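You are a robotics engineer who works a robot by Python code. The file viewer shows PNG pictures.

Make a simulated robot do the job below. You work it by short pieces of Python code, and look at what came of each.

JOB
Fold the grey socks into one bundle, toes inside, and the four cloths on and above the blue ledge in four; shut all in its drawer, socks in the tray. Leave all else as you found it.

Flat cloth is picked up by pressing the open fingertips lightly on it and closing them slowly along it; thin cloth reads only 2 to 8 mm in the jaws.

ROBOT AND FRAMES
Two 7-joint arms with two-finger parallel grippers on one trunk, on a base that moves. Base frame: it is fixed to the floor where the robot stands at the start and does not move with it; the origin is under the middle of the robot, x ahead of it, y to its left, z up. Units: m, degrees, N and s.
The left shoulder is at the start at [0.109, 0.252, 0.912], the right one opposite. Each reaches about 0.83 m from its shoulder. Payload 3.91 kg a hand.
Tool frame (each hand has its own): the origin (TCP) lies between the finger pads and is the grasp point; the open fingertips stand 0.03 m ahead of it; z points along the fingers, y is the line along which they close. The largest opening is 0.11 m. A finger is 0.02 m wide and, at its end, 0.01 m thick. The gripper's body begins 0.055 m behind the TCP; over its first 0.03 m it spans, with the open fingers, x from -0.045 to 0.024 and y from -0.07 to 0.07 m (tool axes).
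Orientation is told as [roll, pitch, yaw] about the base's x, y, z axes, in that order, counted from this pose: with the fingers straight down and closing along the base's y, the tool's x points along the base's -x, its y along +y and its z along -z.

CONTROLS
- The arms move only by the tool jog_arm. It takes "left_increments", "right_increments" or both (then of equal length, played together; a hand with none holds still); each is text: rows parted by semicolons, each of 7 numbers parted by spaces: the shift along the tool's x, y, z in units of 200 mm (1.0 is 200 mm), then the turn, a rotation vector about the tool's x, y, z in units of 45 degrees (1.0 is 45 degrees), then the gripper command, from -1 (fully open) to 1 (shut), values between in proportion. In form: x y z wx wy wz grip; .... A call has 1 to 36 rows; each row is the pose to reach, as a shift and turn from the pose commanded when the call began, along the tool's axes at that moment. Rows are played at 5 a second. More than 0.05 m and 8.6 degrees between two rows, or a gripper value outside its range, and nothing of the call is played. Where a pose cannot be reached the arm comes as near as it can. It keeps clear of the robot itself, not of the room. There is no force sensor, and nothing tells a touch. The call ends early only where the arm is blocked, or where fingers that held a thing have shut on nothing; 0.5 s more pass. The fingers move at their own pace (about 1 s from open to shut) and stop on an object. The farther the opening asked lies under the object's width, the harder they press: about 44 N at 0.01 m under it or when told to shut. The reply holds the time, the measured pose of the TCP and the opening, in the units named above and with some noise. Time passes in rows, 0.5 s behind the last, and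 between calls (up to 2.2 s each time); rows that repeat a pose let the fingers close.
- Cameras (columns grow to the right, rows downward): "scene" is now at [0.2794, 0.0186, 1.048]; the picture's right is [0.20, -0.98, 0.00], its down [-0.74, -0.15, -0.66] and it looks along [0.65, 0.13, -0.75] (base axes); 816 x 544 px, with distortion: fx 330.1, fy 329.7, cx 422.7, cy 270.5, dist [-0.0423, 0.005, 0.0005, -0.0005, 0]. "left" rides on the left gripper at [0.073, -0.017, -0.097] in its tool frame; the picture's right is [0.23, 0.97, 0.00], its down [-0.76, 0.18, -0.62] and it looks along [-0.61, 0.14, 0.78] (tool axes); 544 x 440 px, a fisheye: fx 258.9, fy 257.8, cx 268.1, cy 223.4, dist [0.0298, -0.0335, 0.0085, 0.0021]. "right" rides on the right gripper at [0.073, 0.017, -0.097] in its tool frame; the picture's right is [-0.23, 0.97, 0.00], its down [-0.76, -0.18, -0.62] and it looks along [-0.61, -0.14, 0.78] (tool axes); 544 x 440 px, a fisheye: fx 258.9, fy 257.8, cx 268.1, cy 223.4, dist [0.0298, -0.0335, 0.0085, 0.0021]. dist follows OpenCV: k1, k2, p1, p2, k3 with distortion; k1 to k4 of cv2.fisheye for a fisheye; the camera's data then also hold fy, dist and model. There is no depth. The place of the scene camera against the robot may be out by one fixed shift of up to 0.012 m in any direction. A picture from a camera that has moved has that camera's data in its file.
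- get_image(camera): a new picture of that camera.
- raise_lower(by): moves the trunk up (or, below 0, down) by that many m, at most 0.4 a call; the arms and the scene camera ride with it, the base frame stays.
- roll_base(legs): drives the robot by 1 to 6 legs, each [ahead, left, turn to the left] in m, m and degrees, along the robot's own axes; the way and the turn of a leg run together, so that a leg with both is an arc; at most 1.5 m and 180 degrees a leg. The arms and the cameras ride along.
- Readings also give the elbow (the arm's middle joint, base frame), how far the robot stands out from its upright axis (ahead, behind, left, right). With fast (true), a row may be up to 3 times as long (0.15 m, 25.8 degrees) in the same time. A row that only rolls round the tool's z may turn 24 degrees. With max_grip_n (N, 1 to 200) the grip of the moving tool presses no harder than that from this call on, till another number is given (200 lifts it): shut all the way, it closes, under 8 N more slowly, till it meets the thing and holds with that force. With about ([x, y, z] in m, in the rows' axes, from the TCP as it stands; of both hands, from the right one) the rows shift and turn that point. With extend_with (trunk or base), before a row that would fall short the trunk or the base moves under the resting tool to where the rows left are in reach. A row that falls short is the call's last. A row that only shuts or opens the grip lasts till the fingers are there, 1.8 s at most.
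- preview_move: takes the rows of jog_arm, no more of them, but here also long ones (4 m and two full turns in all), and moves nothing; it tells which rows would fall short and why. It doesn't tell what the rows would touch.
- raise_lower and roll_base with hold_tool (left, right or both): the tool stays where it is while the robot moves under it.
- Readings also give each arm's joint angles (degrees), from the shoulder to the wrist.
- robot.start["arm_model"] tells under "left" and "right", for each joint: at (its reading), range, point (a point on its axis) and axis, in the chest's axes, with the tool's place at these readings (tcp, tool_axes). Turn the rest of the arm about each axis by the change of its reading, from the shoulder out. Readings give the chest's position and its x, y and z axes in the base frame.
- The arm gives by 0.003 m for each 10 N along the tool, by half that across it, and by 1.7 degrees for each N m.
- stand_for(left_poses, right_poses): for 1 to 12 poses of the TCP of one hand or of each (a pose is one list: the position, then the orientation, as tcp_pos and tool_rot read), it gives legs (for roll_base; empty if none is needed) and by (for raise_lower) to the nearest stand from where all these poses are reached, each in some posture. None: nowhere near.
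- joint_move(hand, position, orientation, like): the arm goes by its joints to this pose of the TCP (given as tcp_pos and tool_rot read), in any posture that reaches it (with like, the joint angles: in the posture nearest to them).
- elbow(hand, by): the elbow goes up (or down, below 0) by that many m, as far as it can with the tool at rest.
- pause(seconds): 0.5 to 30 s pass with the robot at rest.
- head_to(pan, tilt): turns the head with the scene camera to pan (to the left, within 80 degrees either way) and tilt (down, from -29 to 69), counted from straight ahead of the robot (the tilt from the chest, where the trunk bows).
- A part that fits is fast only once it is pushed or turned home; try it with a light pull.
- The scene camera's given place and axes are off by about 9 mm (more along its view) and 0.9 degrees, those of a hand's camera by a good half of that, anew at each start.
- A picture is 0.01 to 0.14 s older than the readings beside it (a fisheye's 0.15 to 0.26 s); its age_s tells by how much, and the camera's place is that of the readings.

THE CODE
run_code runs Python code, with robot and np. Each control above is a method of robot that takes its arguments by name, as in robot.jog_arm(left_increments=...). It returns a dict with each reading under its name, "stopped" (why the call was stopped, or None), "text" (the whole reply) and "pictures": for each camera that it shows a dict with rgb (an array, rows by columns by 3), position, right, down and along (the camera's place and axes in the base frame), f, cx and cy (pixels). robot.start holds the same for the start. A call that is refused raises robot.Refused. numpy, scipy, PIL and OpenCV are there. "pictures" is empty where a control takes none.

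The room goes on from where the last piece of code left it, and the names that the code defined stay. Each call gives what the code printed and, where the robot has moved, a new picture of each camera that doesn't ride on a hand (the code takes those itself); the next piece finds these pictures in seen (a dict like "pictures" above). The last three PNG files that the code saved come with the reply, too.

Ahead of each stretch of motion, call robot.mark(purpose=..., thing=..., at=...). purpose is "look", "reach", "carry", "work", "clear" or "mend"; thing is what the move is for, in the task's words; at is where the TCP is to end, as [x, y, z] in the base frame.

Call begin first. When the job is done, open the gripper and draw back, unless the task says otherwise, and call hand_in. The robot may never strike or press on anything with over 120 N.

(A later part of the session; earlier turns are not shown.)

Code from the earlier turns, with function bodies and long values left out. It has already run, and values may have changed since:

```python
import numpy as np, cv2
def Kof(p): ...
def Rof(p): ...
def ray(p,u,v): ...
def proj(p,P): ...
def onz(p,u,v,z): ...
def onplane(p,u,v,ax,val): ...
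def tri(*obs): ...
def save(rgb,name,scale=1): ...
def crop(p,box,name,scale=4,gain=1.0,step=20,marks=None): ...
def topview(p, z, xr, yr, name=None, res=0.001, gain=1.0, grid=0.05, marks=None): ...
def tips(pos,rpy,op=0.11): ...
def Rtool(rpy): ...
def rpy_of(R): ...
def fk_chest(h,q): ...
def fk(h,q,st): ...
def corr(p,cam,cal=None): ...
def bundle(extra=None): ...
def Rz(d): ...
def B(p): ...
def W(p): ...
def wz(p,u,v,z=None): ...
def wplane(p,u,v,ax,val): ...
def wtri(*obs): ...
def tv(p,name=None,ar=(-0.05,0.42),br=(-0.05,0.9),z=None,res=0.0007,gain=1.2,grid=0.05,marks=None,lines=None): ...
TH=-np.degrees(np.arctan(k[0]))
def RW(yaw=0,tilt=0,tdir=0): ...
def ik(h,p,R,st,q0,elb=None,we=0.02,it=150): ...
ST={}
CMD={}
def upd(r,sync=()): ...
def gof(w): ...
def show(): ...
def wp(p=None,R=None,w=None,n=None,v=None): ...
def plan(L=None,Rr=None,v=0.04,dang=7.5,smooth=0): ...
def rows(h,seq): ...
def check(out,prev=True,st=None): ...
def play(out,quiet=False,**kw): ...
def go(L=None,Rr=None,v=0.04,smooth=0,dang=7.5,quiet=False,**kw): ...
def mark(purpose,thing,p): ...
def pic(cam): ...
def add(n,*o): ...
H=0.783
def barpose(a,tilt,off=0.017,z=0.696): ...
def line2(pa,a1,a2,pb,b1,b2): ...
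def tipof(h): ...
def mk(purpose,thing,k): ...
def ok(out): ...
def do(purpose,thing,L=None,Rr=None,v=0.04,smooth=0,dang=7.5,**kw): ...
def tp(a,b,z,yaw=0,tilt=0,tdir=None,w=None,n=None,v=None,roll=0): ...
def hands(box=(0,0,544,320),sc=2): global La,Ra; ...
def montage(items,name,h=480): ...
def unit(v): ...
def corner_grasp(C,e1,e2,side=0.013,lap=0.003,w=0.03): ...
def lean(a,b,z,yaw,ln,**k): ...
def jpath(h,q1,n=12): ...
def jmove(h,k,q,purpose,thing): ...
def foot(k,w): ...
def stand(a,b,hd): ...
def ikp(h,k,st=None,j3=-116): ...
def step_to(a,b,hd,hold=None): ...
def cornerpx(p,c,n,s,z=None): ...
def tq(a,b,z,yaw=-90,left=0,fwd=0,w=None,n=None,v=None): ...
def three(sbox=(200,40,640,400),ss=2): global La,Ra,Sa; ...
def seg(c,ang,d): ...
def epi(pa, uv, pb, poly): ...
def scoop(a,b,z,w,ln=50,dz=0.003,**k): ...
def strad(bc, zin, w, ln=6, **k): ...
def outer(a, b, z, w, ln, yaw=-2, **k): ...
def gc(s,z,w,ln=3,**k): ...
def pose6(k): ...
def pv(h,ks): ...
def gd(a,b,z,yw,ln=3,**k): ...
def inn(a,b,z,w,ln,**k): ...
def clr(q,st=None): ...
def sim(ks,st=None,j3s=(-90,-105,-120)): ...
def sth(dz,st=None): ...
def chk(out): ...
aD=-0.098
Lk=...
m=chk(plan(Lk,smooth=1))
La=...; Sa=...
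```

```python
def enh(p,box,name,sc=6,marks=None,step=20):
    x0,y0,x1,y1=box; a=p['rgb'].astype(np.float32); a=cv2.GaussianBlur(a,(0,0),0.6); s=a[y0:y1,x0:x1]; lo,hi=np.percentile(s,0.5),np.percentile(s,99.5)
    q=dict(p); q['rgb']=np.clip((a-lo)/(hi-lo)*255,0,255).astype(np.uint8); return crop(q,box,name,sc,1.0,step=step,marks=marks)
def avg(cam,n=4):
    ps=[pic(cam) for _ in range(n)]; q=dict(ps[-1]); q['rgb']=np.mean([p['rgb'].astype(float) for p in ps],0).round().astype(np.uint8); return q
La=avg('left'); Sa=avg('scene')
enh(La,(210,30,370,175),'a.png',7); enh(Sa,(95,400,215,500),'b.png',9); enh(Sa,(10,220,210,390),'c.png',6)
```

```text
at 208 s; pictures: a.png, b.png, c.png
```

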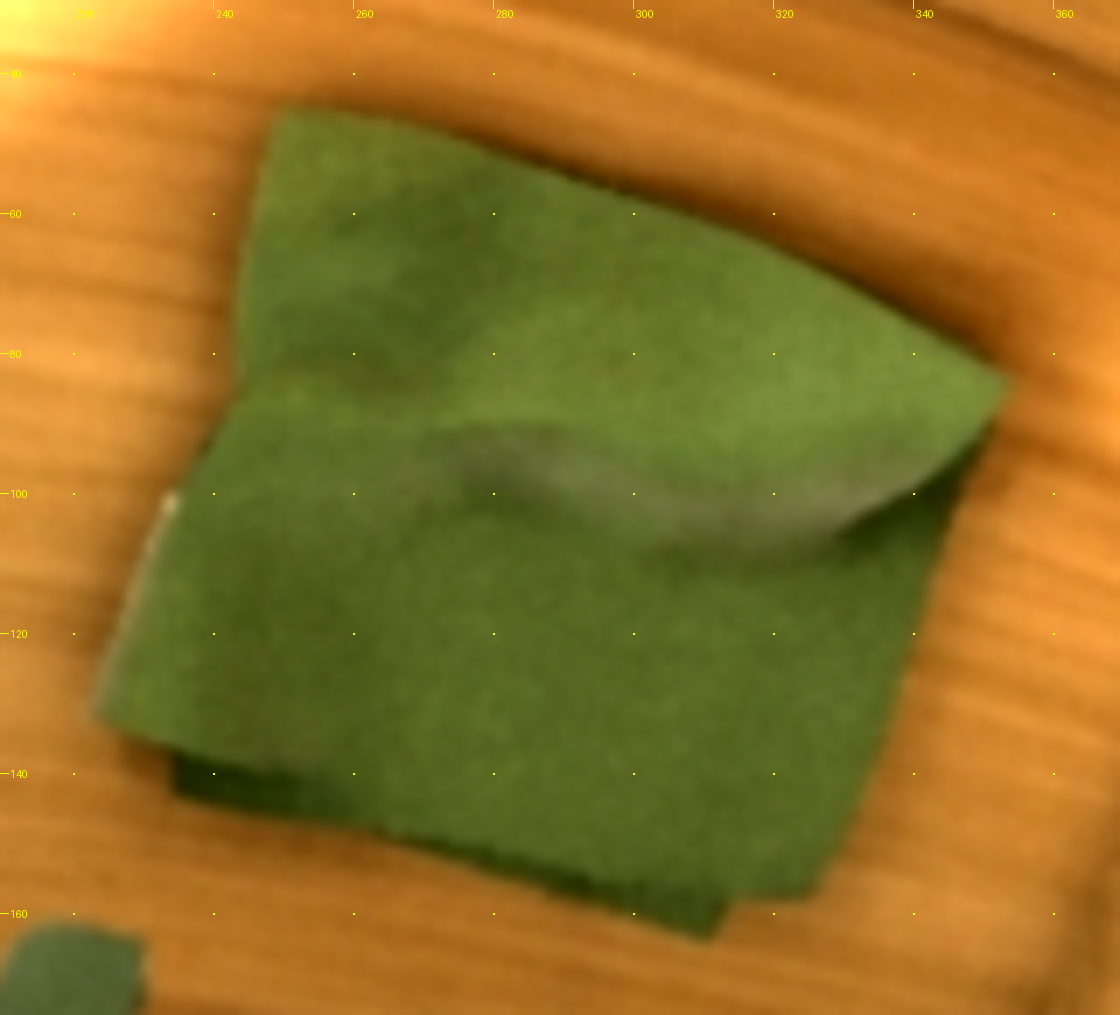

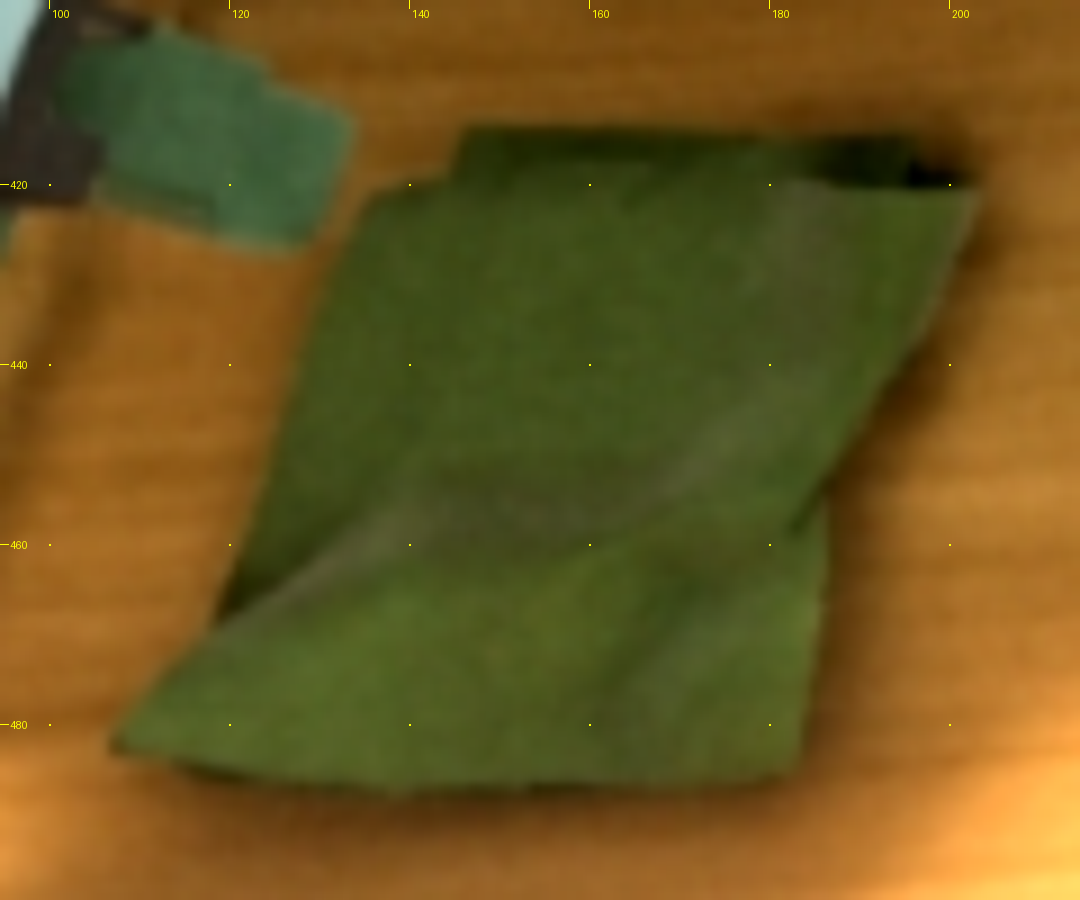

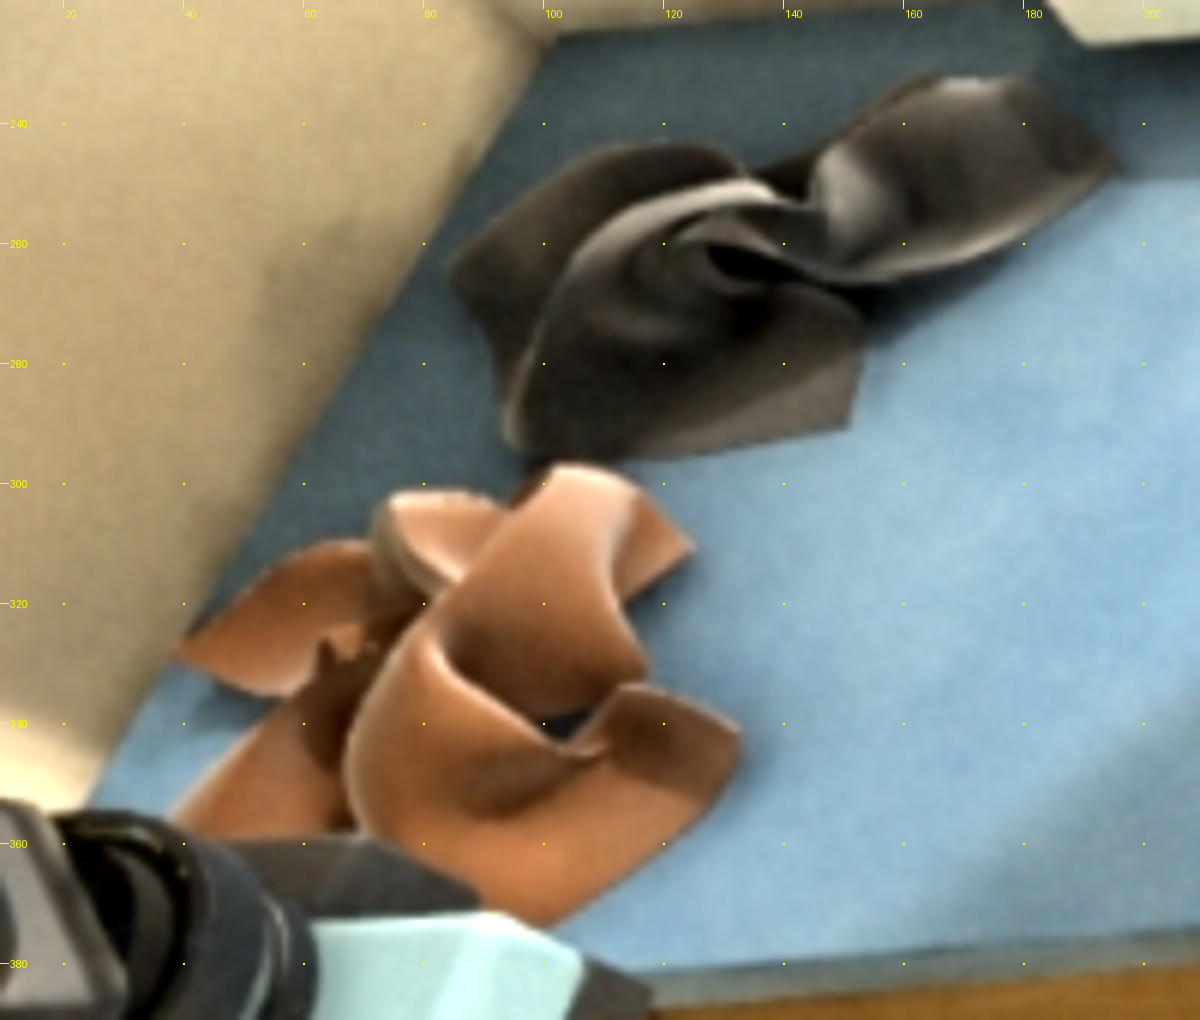

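```python
def rch(h,k,st=None,j3=-100):
    q,e,el=ikp(h,k,st,j3); return '%s e%.3f'%(q,e)
for z,b_ in ((0.23,0.05),(0.23,0.30),(0.07,0.07),(0.07,0.28),(0.012,0.10),(0.012,0.25)):
    print('b',b_,'z',z)
    for lf in (-20,0,15):
        print('  left lean',lf,'L',rch('left',tq(0.0,b_,z,0,lf,0)),' R',rch('right',tq(0.205,b_,z,0,lf,0)),' Rfwd25',rch('right',tq(0.205,b_,z,0,lf,25)))
```

```text
b 0.05 z 0.23
  left lean -20 L [127, 7, -99, 103, 102, -60, 93] e0.000  R [121, 8, -100, 62, -90, 103, -127] e0.000  Rfwd25 [122, 18, -100, 90, -109, 94, -108] e0.000
  left lean 0 L [129, -6, -99, 89, 108, -80, 91] e0.000  R [123, 20, -100, 71, -78, 88, -129] e0.000  Rfwd25 [123, 29, -100, 98, -105, 76, -108] e0.000
  left lean 15 L [128, -16, -99, 76, 108, -96, 89] e0.000  R [122, 27, -100, 75, -69, 77, -134] e0.000  Rfwd25 [123, 37, -100, 101, -100, 62, -111] e0.000
b 0.3 z 0.23
  left lean -20 L [127, 52, -100, 127, 105, -67, 71] e0.000  R [118, -19, -99, 14, -91, 104, -132] e0.175  Rfwd25 [116, -21, -94, 30, -113, 95, -119] e0.107
  left lean 0 L [129, 38, -100, 123, 102, -84, 82] e0.000  R [119, -21, -99, 14, -77, 92, -136] e0.086  Rfwd25 [122, -14, -100, 57, -99, 77, -106] e0.000
  left lean 15 L [128, 28, -100, 118, 101, -96, 87] e0.000  R [119, -16, -100, 31, -66, 79, -133] e0.000  Rfwd25 [122, -4, -100, 69, -98, 64, -101] e0.000
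b 0.07 z 0.07
  left lean -20 L [101, 10, -100, 102, 76, -61, 94] e0.000  R [104, 3, -100, 54, -102, 93, -126] e0.000  Rfwd25 [102, 13, -101, 82, -127, 88, -104] e0.000
  left lean 0 L [104, -2, -100, 91, 81, -80, 94] e0.000  R [106, 15, -100, 66, -91, 77, -128] e0.000  Rfwd25 [103, 25, -100, 92, -124, 69, -103] e0.000
  left lean 15 L [102, -13, -101, 78, 83, -95, 91] e0.000  R [105, 23, -100, 70, -81, 65, -135] e0.000  Rfwd25 [102, 32, -100, 95, -120, 54, -106] e0.000
b 0.28 z 0.07
  left lean -20 L [100, 47, -100, 122, 79, -59, 74] e0.000  R [101, -19, -100, 14, -103, 93, -131] e0.171  Rfwd25 [96, -21, -95, 28, -130, 85, -116] e0.101
  left lean 0 L [103, 34, -100, 119, 76, -80, 86] e0.000  R [102, -21, -99, 14, -88, 80, -138] e0.071  Rfwd25 [102, -11, -100, 57, -119, 70, -103] e0.000
  left lean 15 L [102, 24, -101, 113, 76, -95, 90] e0.000  R [103, -14, -100, 32, -77, 68, -136] e0.000  Rfwd25 [102, -2, -100, 68, -118, 57, -99] e0.000
b 0.1 z 0.012
  left lean -20 L [93, 15, -100, 102, 68, -60, 89] e0.000  R [97, -7, -100, 38, -106, 88, -131] e0.000  Rfwd25 [95, 6, -101, 72, -132, 84, -104] e0.000
  left lean 0 L [95, 2, -101, 92, 72, -80, 92] e0.000  R [99, 9, -100, 56, -94, 73, -130] e0.000  Rfwd25 [96, 18, -100, 84, -129, 66, -102] e0.000
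  left lean 15 L [94, -8, -101, 80, 73, -94, 90] e0.000  R [99, 17, -100, 62, -84, 61, -136] e0.000  Rfwd25 [95, 26, -100, 87, -126, 51, -104] e0.000
b 0.25 z 0.012
  left lean -20 L [92, 40, -100, 115, 71, -57, 77] e0.000  R [95, -18, -100, 14, -107, 88, -132] e0.146  Rfwd25 [90, -21, -96, 28, -134, 79, -115] e0.062
  left lean 0 L [94, 28, -100, 111, 68, -79, 86] e0.000  R [96, -20, -100, 14, -91, 75, -140] e0.050  Rfwd25 [95, -8, -100, 58, -126, 67, -103] e0.000
  left lean 15 L [94, 18, -101, 105, 69, -94, 89] e0.000  R [97, -11, -100, 33, -80, 63, -139] e0.000  Rfwd25 [95, 2, -100, 68, -124, 54, -100] e0.000
at 208 s; pictures: none, as the robot has not moved
```

```python
C,e1,e2=cornerpx(Sa,(133,343),(112,350),(105,371))
print(corner_grasp(C,e1,e2,0.013,0.003,0.036))
Lk=[tp(-0.02,0.62,0.07,15,w=0.038),tp(0.055,0.66,0.06,30,w=0.038)]
m=chk(plan(Lk,smooth=1))
do('reach','brown cloth',Lk,smooth=1); print(clr(np.array(ST['left_joint angles'])))
La=avg('left'); Sa=avg('scene'); crop(La,(120,0,480,280),'a.png',3,1.3,step=20); tv(La,'c.png',ar=(-0.02,0.2),br=(0.58,0.84),z=H+0.001,res=0.0003,grid=0.02,gain=1.3)
```

```text
corner [0.072 0.645] [-0.295   0.9555] [-0.857   0.5154]
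(array([0.0501, 0.6682]), np.float64(58.976342442651685))
lever, wall clearance [0.062 0.041]
left 6 rows; model: worst 0.0 elbow b max 0.744 z min 1.163 end elbow [-0.229  0.728  1.163] q [106, 75, -103, 94, 87, -71, 49]
left tcp [0.0544 0.6603 0.874 ] err [-0.0006  0.0003  0.001 ] z-axis [ 0.01 -0.01 -1.  ] open 0.0363 elbow [-0.23   0.729  1.165] q [108, 75, -105, 95, 88, -71, 49]
right tcp [ 0.0895 -0.1529  1.0411] err [-0.0001 -0.0001  0.0015] z-axis [ 0.04  0.34 -0.94] open 0.0406 elbow [-0.159 -0.366  1.096] q [78, 59, -38, 106, -87, 100, -92]
t 209.6 chest [-0.353  0.16   1.188] stopped None
tips {'left': array([0.0546, 0.6601, 0.061 ])}
(np.float64(0.06236345970402779), np.float64(0.05653566247482095))
at 210 s; pictures: scene, a.png, c.png
```

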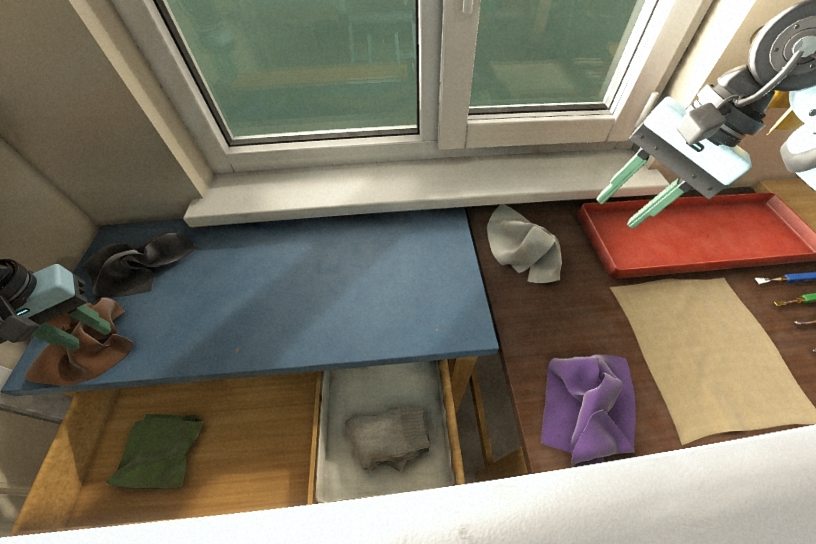

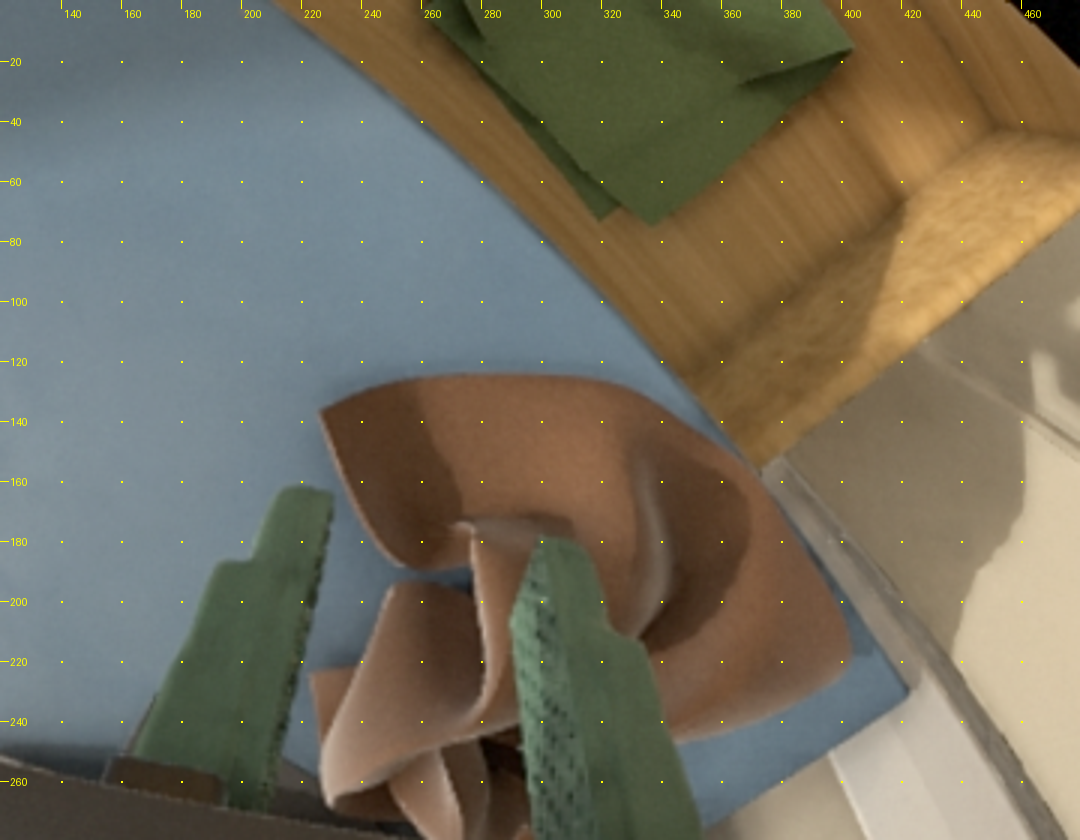

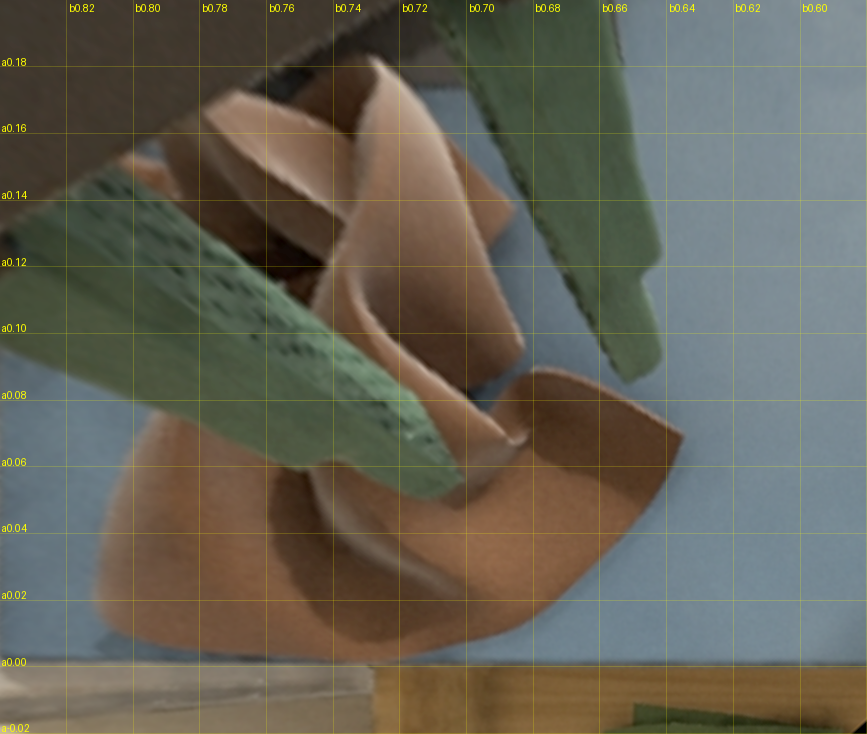

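```python
for nm,ul,us in (('C',(226,137),(133,343)),('Fbend',(255,189),(113,334)),('cusp',(271,174),(110,345)),('corner2',(223,224),(125,311)),('nearleft',(403,215),(26,377))):
    X,e=wtri((La,*ul),(Sa,*us)); print(nm,X-[0,0,H],e)
print('N edge',epi(La,(262,125),Sa,[(133,345),(125,358),(100,373)]))
enh(Sa,(20,290,160,395),'b.png',8); enh(La,(200,100,420,290),'a.png',5)
```

```text
C [0.0663 0.6341 0.0103] [0.0002 0.0002]
Fbend [0.0864 0.6788 0.0097] [0.0015 0.0015]
cusp [0.0687 0.6803 0.0046] [0.0005 0.0005]
corner2 [ 0.1411  0.6871 -0.002 ] [0.0012 0.0012]
nearleft [0.0081 0.7655 0.0369] [0. 0.]
N edge (array([0.0454, 0.6494, 0.78  ]), np.float64(0.0))
at 210 s; pictures: b.png, a.png
```

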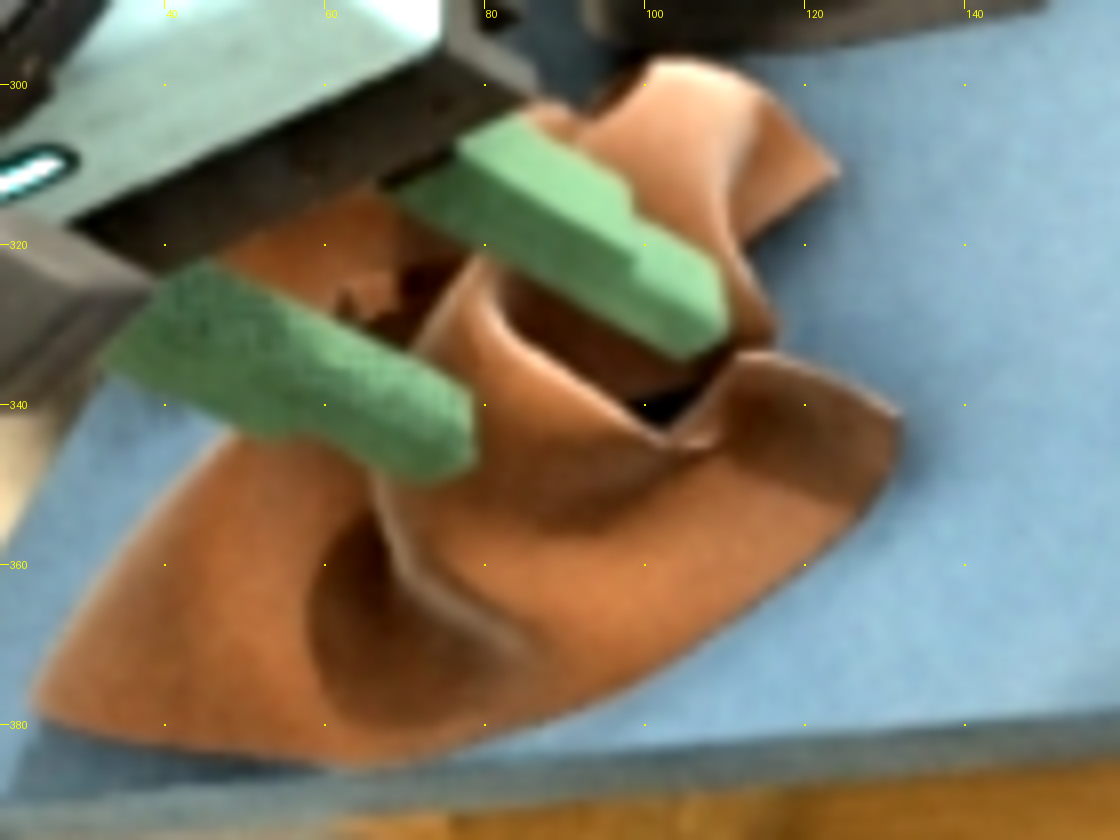

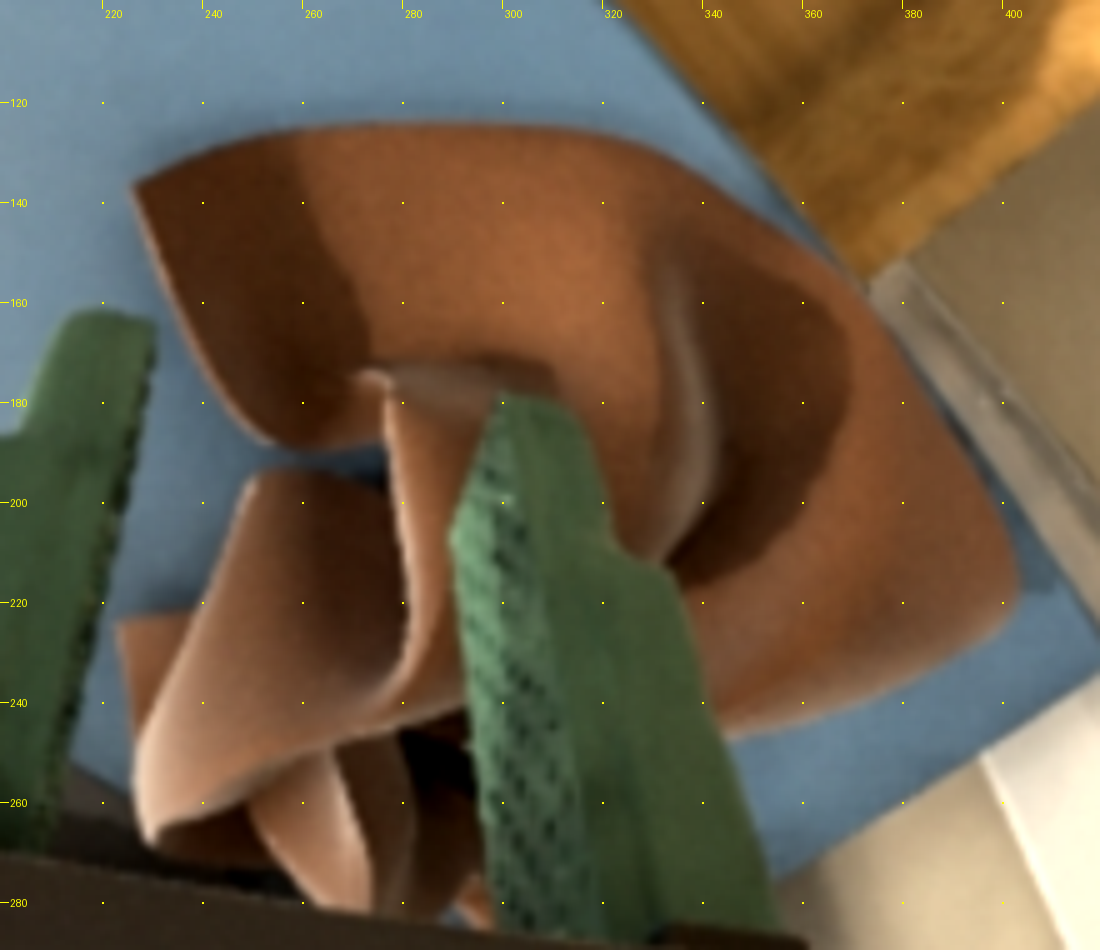

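```python
def cg(C,yaw,s1,s2,z,**k):
    e1=np.array([np.cos(np.radians(yaw)),np.sin(np.radians(yaw))]); e2=np.array([-e1[1],e1[0]]); c=np.array(C[:2])+s1*e1+s2*e2
    return tp(c[0],c[1],z,yaw,**k)
Cb=(0.0663,0.6341)
Lk=[cg(Cb,56,0.016,0.007,0.028,w=0.031),cg(Cb,58,0.016,0.007,0.008,v=0.02),cg(Cb,58,0.016,0.007,-0.0035,v=0.007)]
m=chk(plan(Lk))
do('reach','brown cloth',Lk); print(clr(np.array(ST['left_joint angles'])))
La=pic('left'); crop(La,(140,60,400,280),'a.png',4,1.3,step=20)
```

```text
lever, wall clearance [0.052 0.059]
left 8 rows; model: worst 0.0 elbow b max 0.726 z min 1.144 end elbow [-0.197  0.713  1.144] q [101, 68, -107, 87, 87, -62, 77]
left tcp [0.0692 0.6514 0.8113] err [0.0003 0.     0.0018] z-axis [ 0. -0. -1.] open 0.0314 elbow [-0.198  0.714  1.144] q [101, 68, -107, 87, 87, -62, 77]
right tcp [ 0.0894 -0.1532  1.0411] err [-0.0003 -0.0004  0.0015] z-axis [ 0.04  0.34 -0.94] open 0.0406 elbow [-0.159 -0.366  1.096] q [78, 59, -38, 106, -87, 100, -92]
t 211.6 chest [-0.352  0.16   1.188] stopped None
tips {'left': array([ 0.0692,  0.6513, -0.0017])}
(np.float64(0.05154452054234375), np.float64(0.07138096027132873))
at 212 s; pictures: scene, a.png
```

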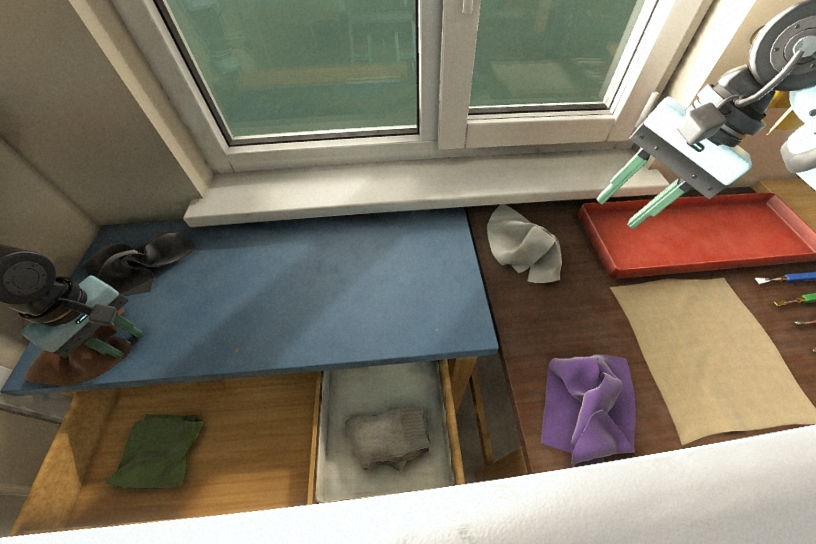

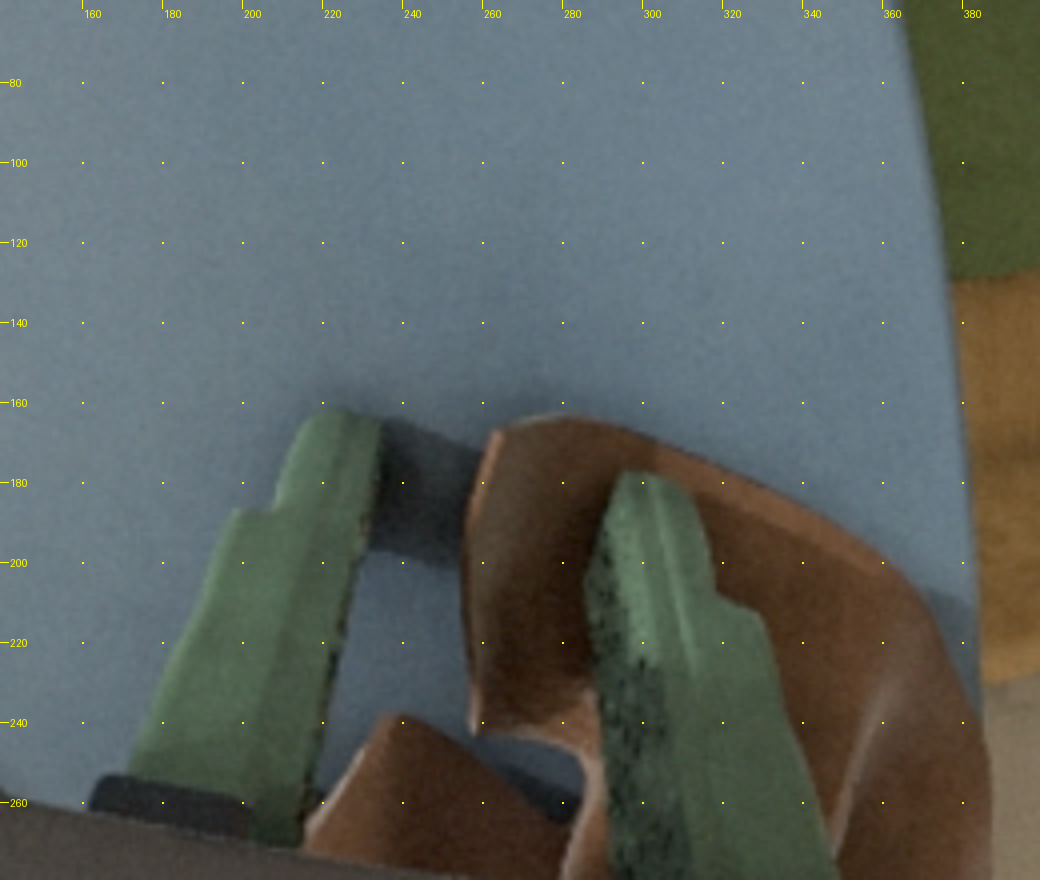

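```python
do('reach','brown cloth',[cg(Cb,58,0.016,0.013,-0.003,w=0.017,n=1),cg(Cb,58,0.016,0.020,-0.003,w=0.0,n=1)])
La=pic('left'); crop(La,(140,60,400,280),'a.png',4,1.3,step=20)
Lk=[tp(0.07,0.62,0.10,40),tp(0.09,0.50,0.25,-10),tp(0.10,0.27,0.335,-90)]
Rk=[tq(0.09,-0.12,0.22,-50,25,0),tq(0.10,-0.03,0.18,-70,42,0),tq(0.10,0.10,0.13,-90,66,0,w=0.036)]
o=plan(Lk,Rk,smooth=2,dang=8.3,v=0.045); chk(o); print(ok(o))
if ST['left_opening']>0.001:
    do('carry','brown cloth',Lk,Rk,smooth=2,dang=8.3,v=0.045); three((240,40,600,400),3)
```

```text
left 2 rows; model: worst 0.0 elbow b max 0.718 z min 1.145 end elbow [-0.208  0.718  1.146] q [101, 70, -108, 89, 87, -62, 77]
left tcp [0.0588 0.6573 0.8114] err [ 0.001  -0.001   0.0014] z-axis [ 0. -0. -1.] open 0.002 elbow [-0.208  0.718  1.146] q [101, 70, -107, 89, 87, -62, 77]
right tcp [ 0.0894 -0.1532  1.0411] err [-0.0003 -0.0004  0.0015] z-axis [ 0.04  0.34 -0.94] open 0.0406 elbow [-0.159 -0.366  1.096] q [78, 59, -38, 106, -87, 100, -92]
t 212.6 chest [-0.352  0.16   1.188] stopped None
tips {'left': array([ 0.0588,  0.6572, -0.0016])}
lever, wall clearance [0.061 0.063]
left 20 rows; model: worst 0.0 elbow b max 0.722 z min 1.156 end elbow [-0.041  0.536  1.272] q [129, 26, -86, 93, 106, -101, -22]
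right 20 rows; model: worst 0.0 elbow b max -0.267 z min 0.956 end elbow [-0.156 -0.267  0.956] q [55, 36, -38, 98, -78, 63, -61]
True
left 20 rows; model: worst 0.0 elbow b max 0.722 z min 1.156 end elbow [-0.041  0.536  1.272] q [129, 26, -86, 93, 106, -101, -22]
right 20 rows; model: worst 0.0 elbow b max -0.267 z min 0.956 end elbow [-0.156 -0.267  0.956] q [55, 36, -38, 98, -78, 63, -61]
left tcp [0.101  0.2713 1.1501] err [0.001  0.0013 0.0021] z-axis [ 0. -0. -1.] open 0.002 elbow [-0.041  0.538  1.27 ] q [128, 26, -84, 92, 105, -102, -22]
right tcp [0.1006 0.0727 0.9262] err [0.0006 0.0001 0.001 ] z-axis [ 0.    0.91 -0.41] open 0.0376 elbow [-0.156 -0.267  0.957] q [55, 36, -38, 98, -78, 63, -61]
t 217.0 chest [-0.352  0.16   1.189] stopped None
tips {'left': array([0.1011, 0.2712, 0.3371]), 'right': array([0.1007, 0.1001, 0.1237])}
at 217 s; pictures: scene, a.png, b.png, c.png
```

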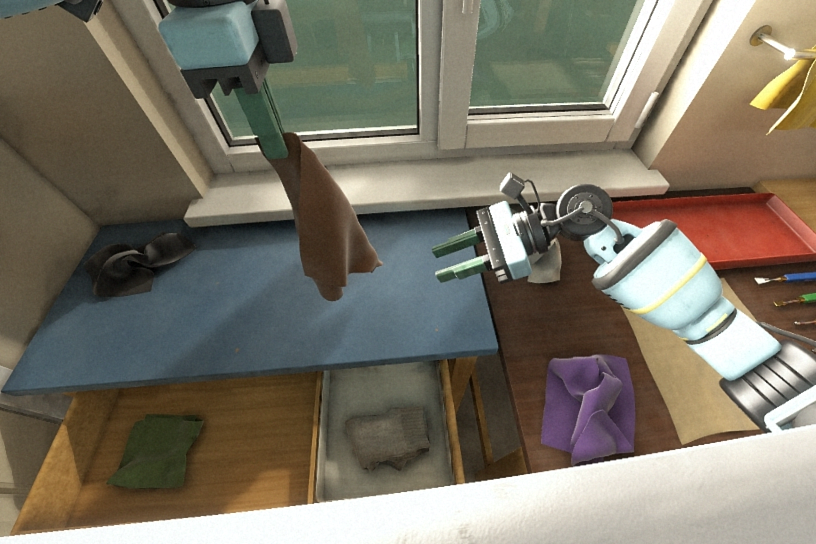

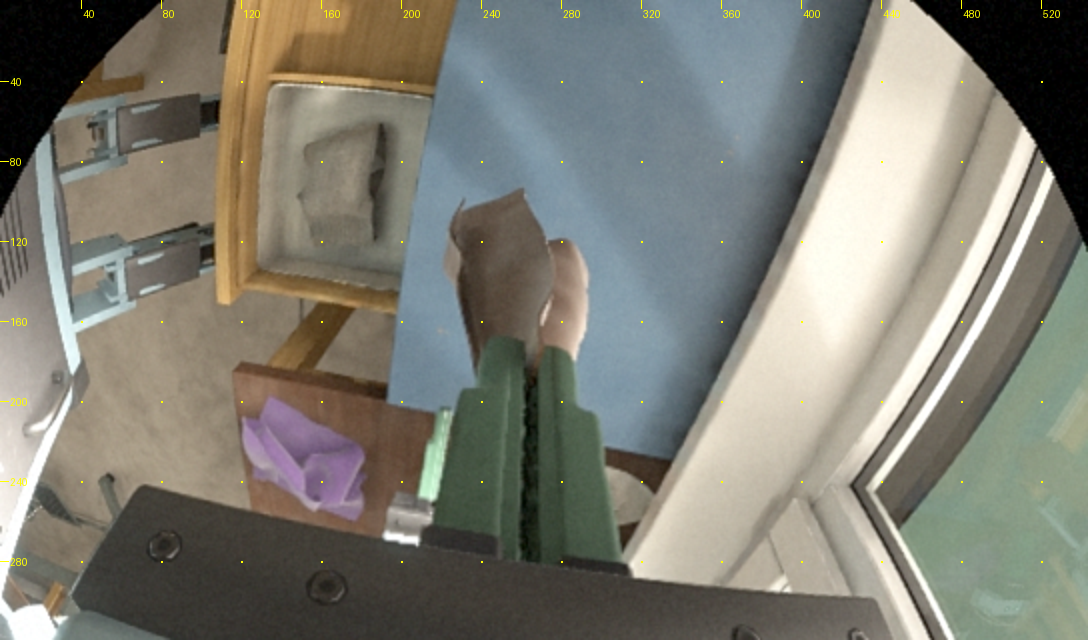

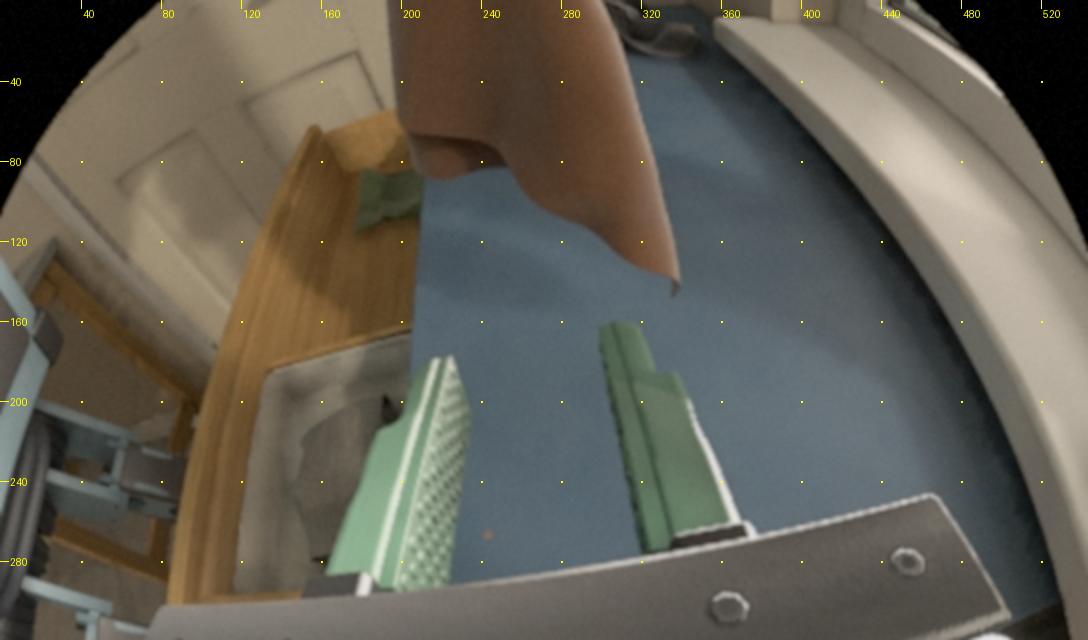

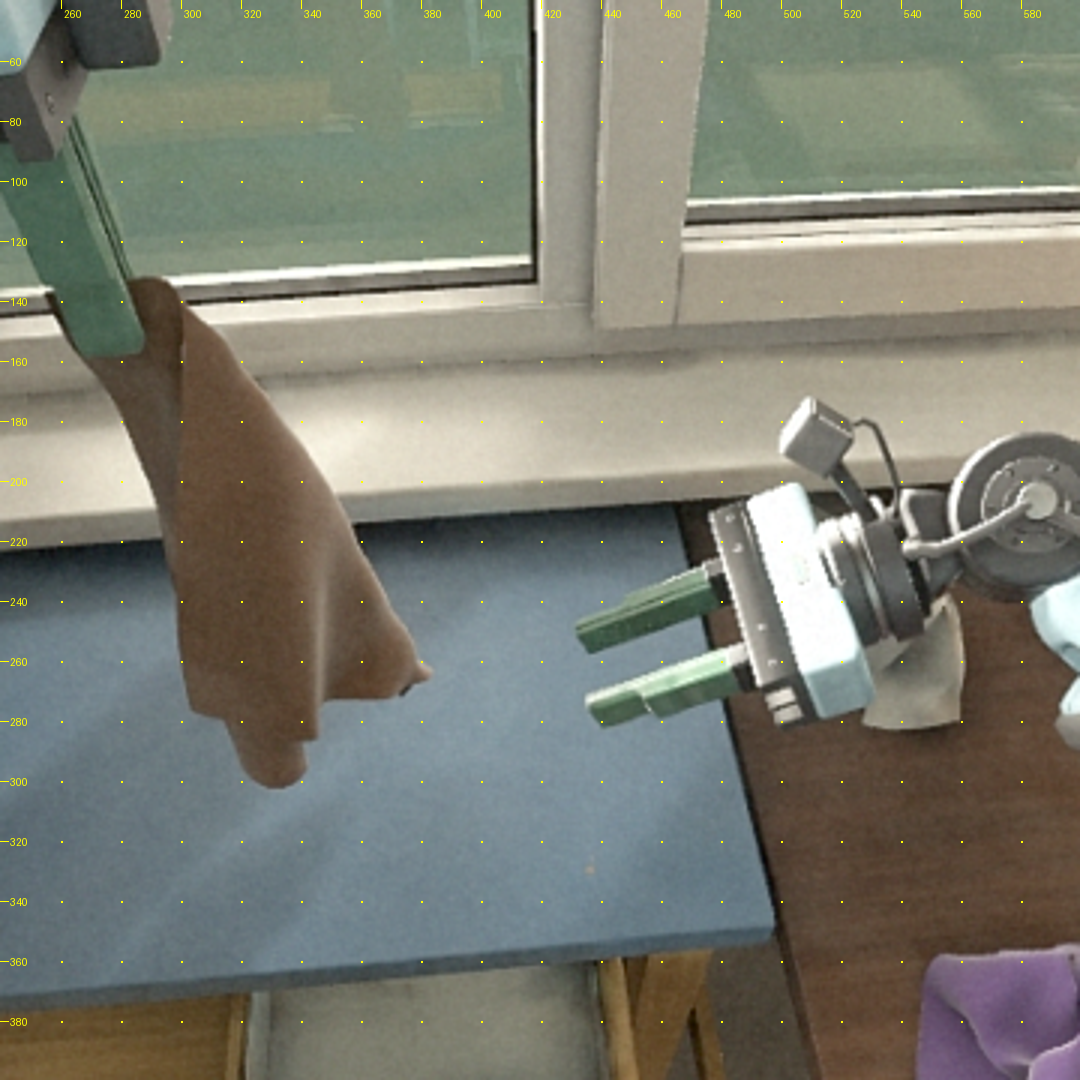

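```python
La=avg('left'); Ra=avg('right'); Sa=avg('scene')
enh(La,(205,80,315,200),'a.png',9); enh(Ra,(180,0,360,170),'b.png',6); enh(Sa,(245,120,400,310),'c.png',6)
print(W(Sa['position']),W(Ra['position']),W(La['position']))
```

```text
[-0.2089  0.1536  1.3246] [0.1166 0.0166 1.0251] [0.0863 0.3433 1.2439]
at 221 s; pictures: a.png, b.png, c.png
```

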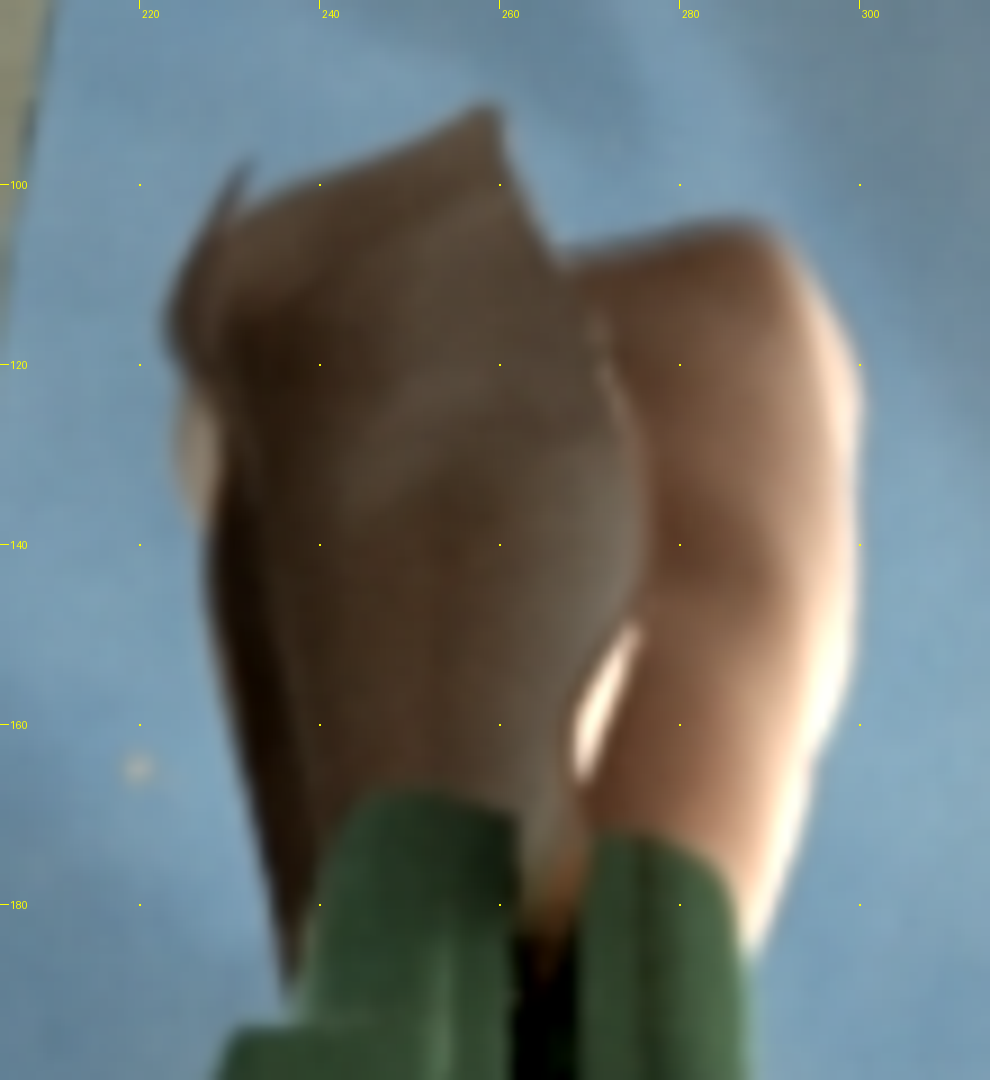

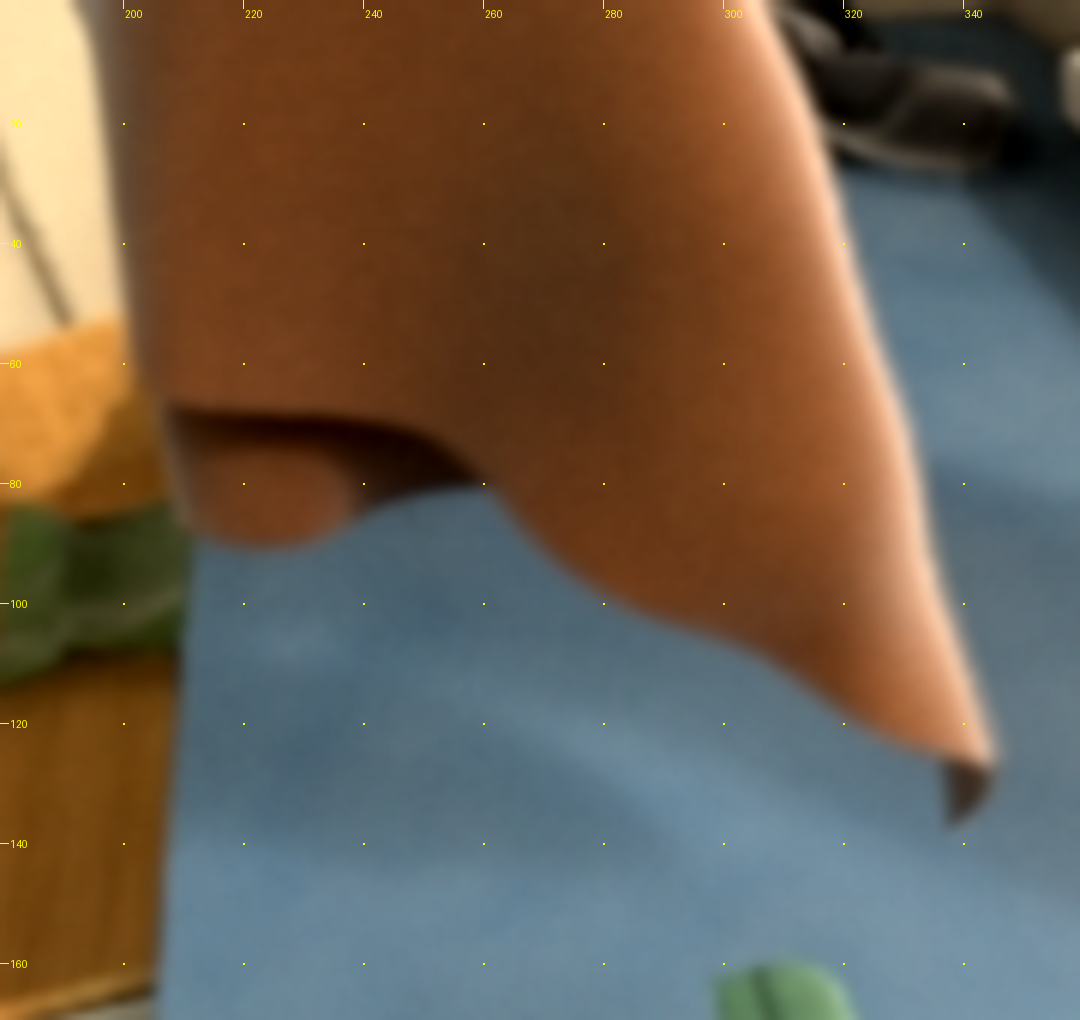

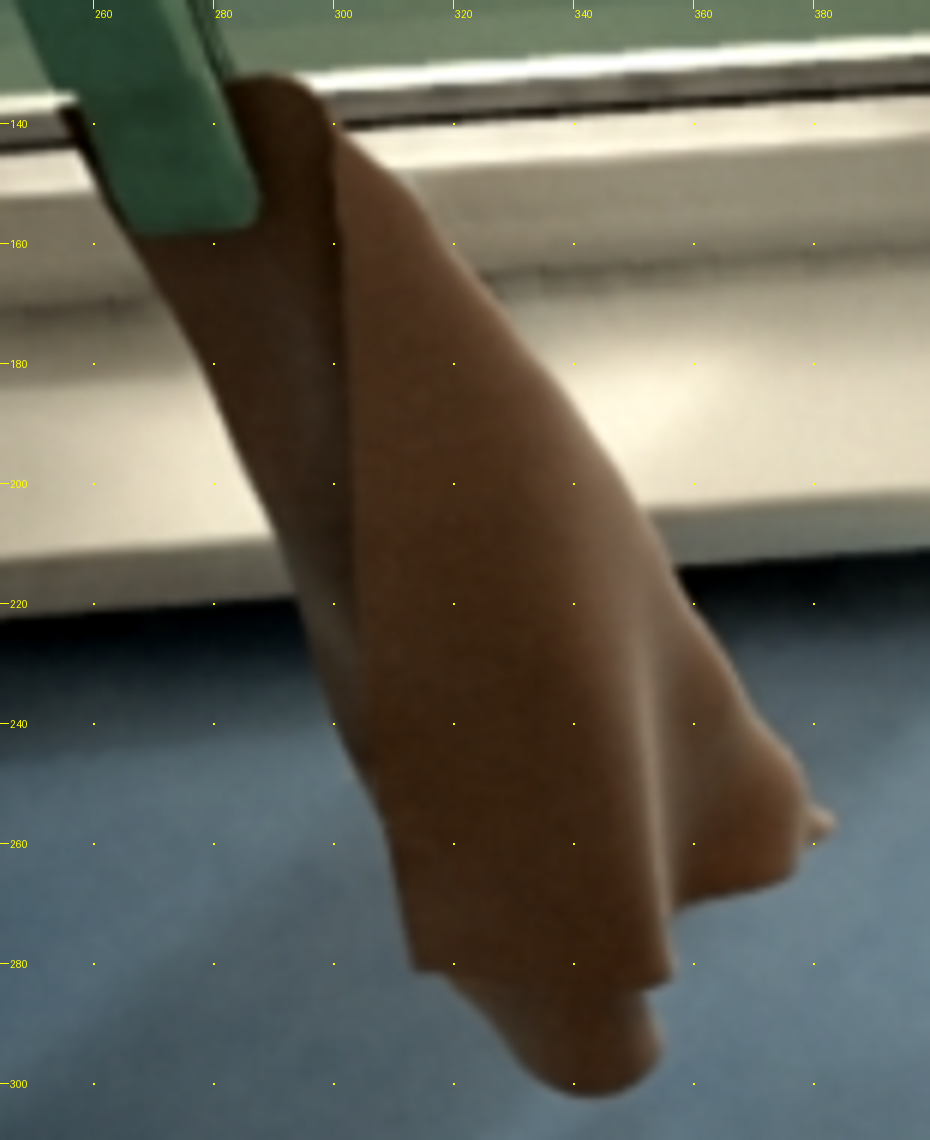

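```python
upd(robot.get_image(camera='scene')) if False else None
tl=tipof('left')
for nm,obs in (('Fcorner',((La,232,97),(Sa,313,281))),('diag',((Ra,338,137),(Sa,383,256))),('pleat',((Ra,206,68),(Sa,356,283))),('pleat',((La,223,117),(Sa,356,283)))):
    X,e=wtri(*obs); print(nm,X-[0,0,H],e,'rel',X-[0,0,H]-tl,np.linalg.norm(X-[0,0,H]-tl))
o,d=ray(La,259,91); o=W(o)-[0,0,H]; d=d@Rz(TH)
for s in np.arange(0.28,0.38,0.02): X=o+d*s; print(X,np.linalg.norm(X-tl).round(3),proj(Sa,B(X+[0,0,H])).round(0))
```

```text
Fcorner [0.0613 0.2779 0.1603] [0.0004 0.0004] rel [-0.0398  0.0067 -0.1768] 0.18133128266598236
diag [0.1641 0.1847 0.0718] [0.0017 0.0017] rel [ 0.063  -0.0865 -0.2653] 0.28603036629190826
pleat [0.0629 0.2216 0.1467] [0.0019 0.0019] rel [-0.0382 -0.0496 -0.1904] 0.2004078798662351
pleat [0.0595 0.2326 0.1366] [0.0128 0.0128] rel [-0.0416 -0.0386 -0.2005] 0.2083566775879243
[0.0896 0.2954 0.1851] 0.154 [[298. 255.]]
[0.0899 0.292  0.1654] 0.173 [[304. 263.]]
[0.0901 0.2885 0.1457] 0.193 [[310. 271.]]
[0.0903 0.2851 0.126 ] 0.212 [[316. 278.]]
[0.0906 0.2817 0.1063] 0.231 [[322. 285.]]
at 221 s; pictures: none, as the robot has not moved
```

```python
Lk=[tp(0.10,0.27,0.335,-10,n=6),tp(0.10,0.27,0.335,70,n=6)]
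Rk=[tp(0.097,0.11,0.135,-100,66,80,w=0.03),tp(0.088,0.135,0.15,-110,66,70,w=0.028)]
out=plan(Lk,Rk,dang=14); 
for i,(p,R,g) in enumerate(out['left']): out['left'][i]=(CMD['left'][0].copy(),R,g)
print(ok(out)); mk('reach','brown cloth',Rk[-1]); play(out)
three((240,40,600,400),3)
```

```text
left 12 rows; model: worst 0.0 elbow b max 0.537 z min 1.273 end elbow [-0.059  0.534  1.32 ] q [139, 26, -100, 93, 114, -91, 134]
right 12 rows; model: worst 0.0 elbow b max -0.269 z min 0.946 end elbow [-0.179 -0.275  0.946] q [50, 37, -40, 118, -109, 47, -23]
True
left tcp [0.1006 0.2716 1.1503] err [0.0006 0.0016 0.0023] z-axis [ 0.01 -0.01 -1.  ] open 0.002 elbow [-0.06   0.536  1.323] q [140, 26, -101, 93, 115, -90, 134]
right tcp [0.0791 0.1096 0.9538] err [0.0005 0.0003 0.0013] z-axis [ 0.31  0.86 -0.41] open 0.0284 elbow [-0.178 -0.275  0.948] q [50, 37, -41, 118, -109, 47, -23]
t 223.8 chest [-0.353  0.16   1.189] stopped None
at 224 s; pictures: scene, a.png, b.png, c.png
```

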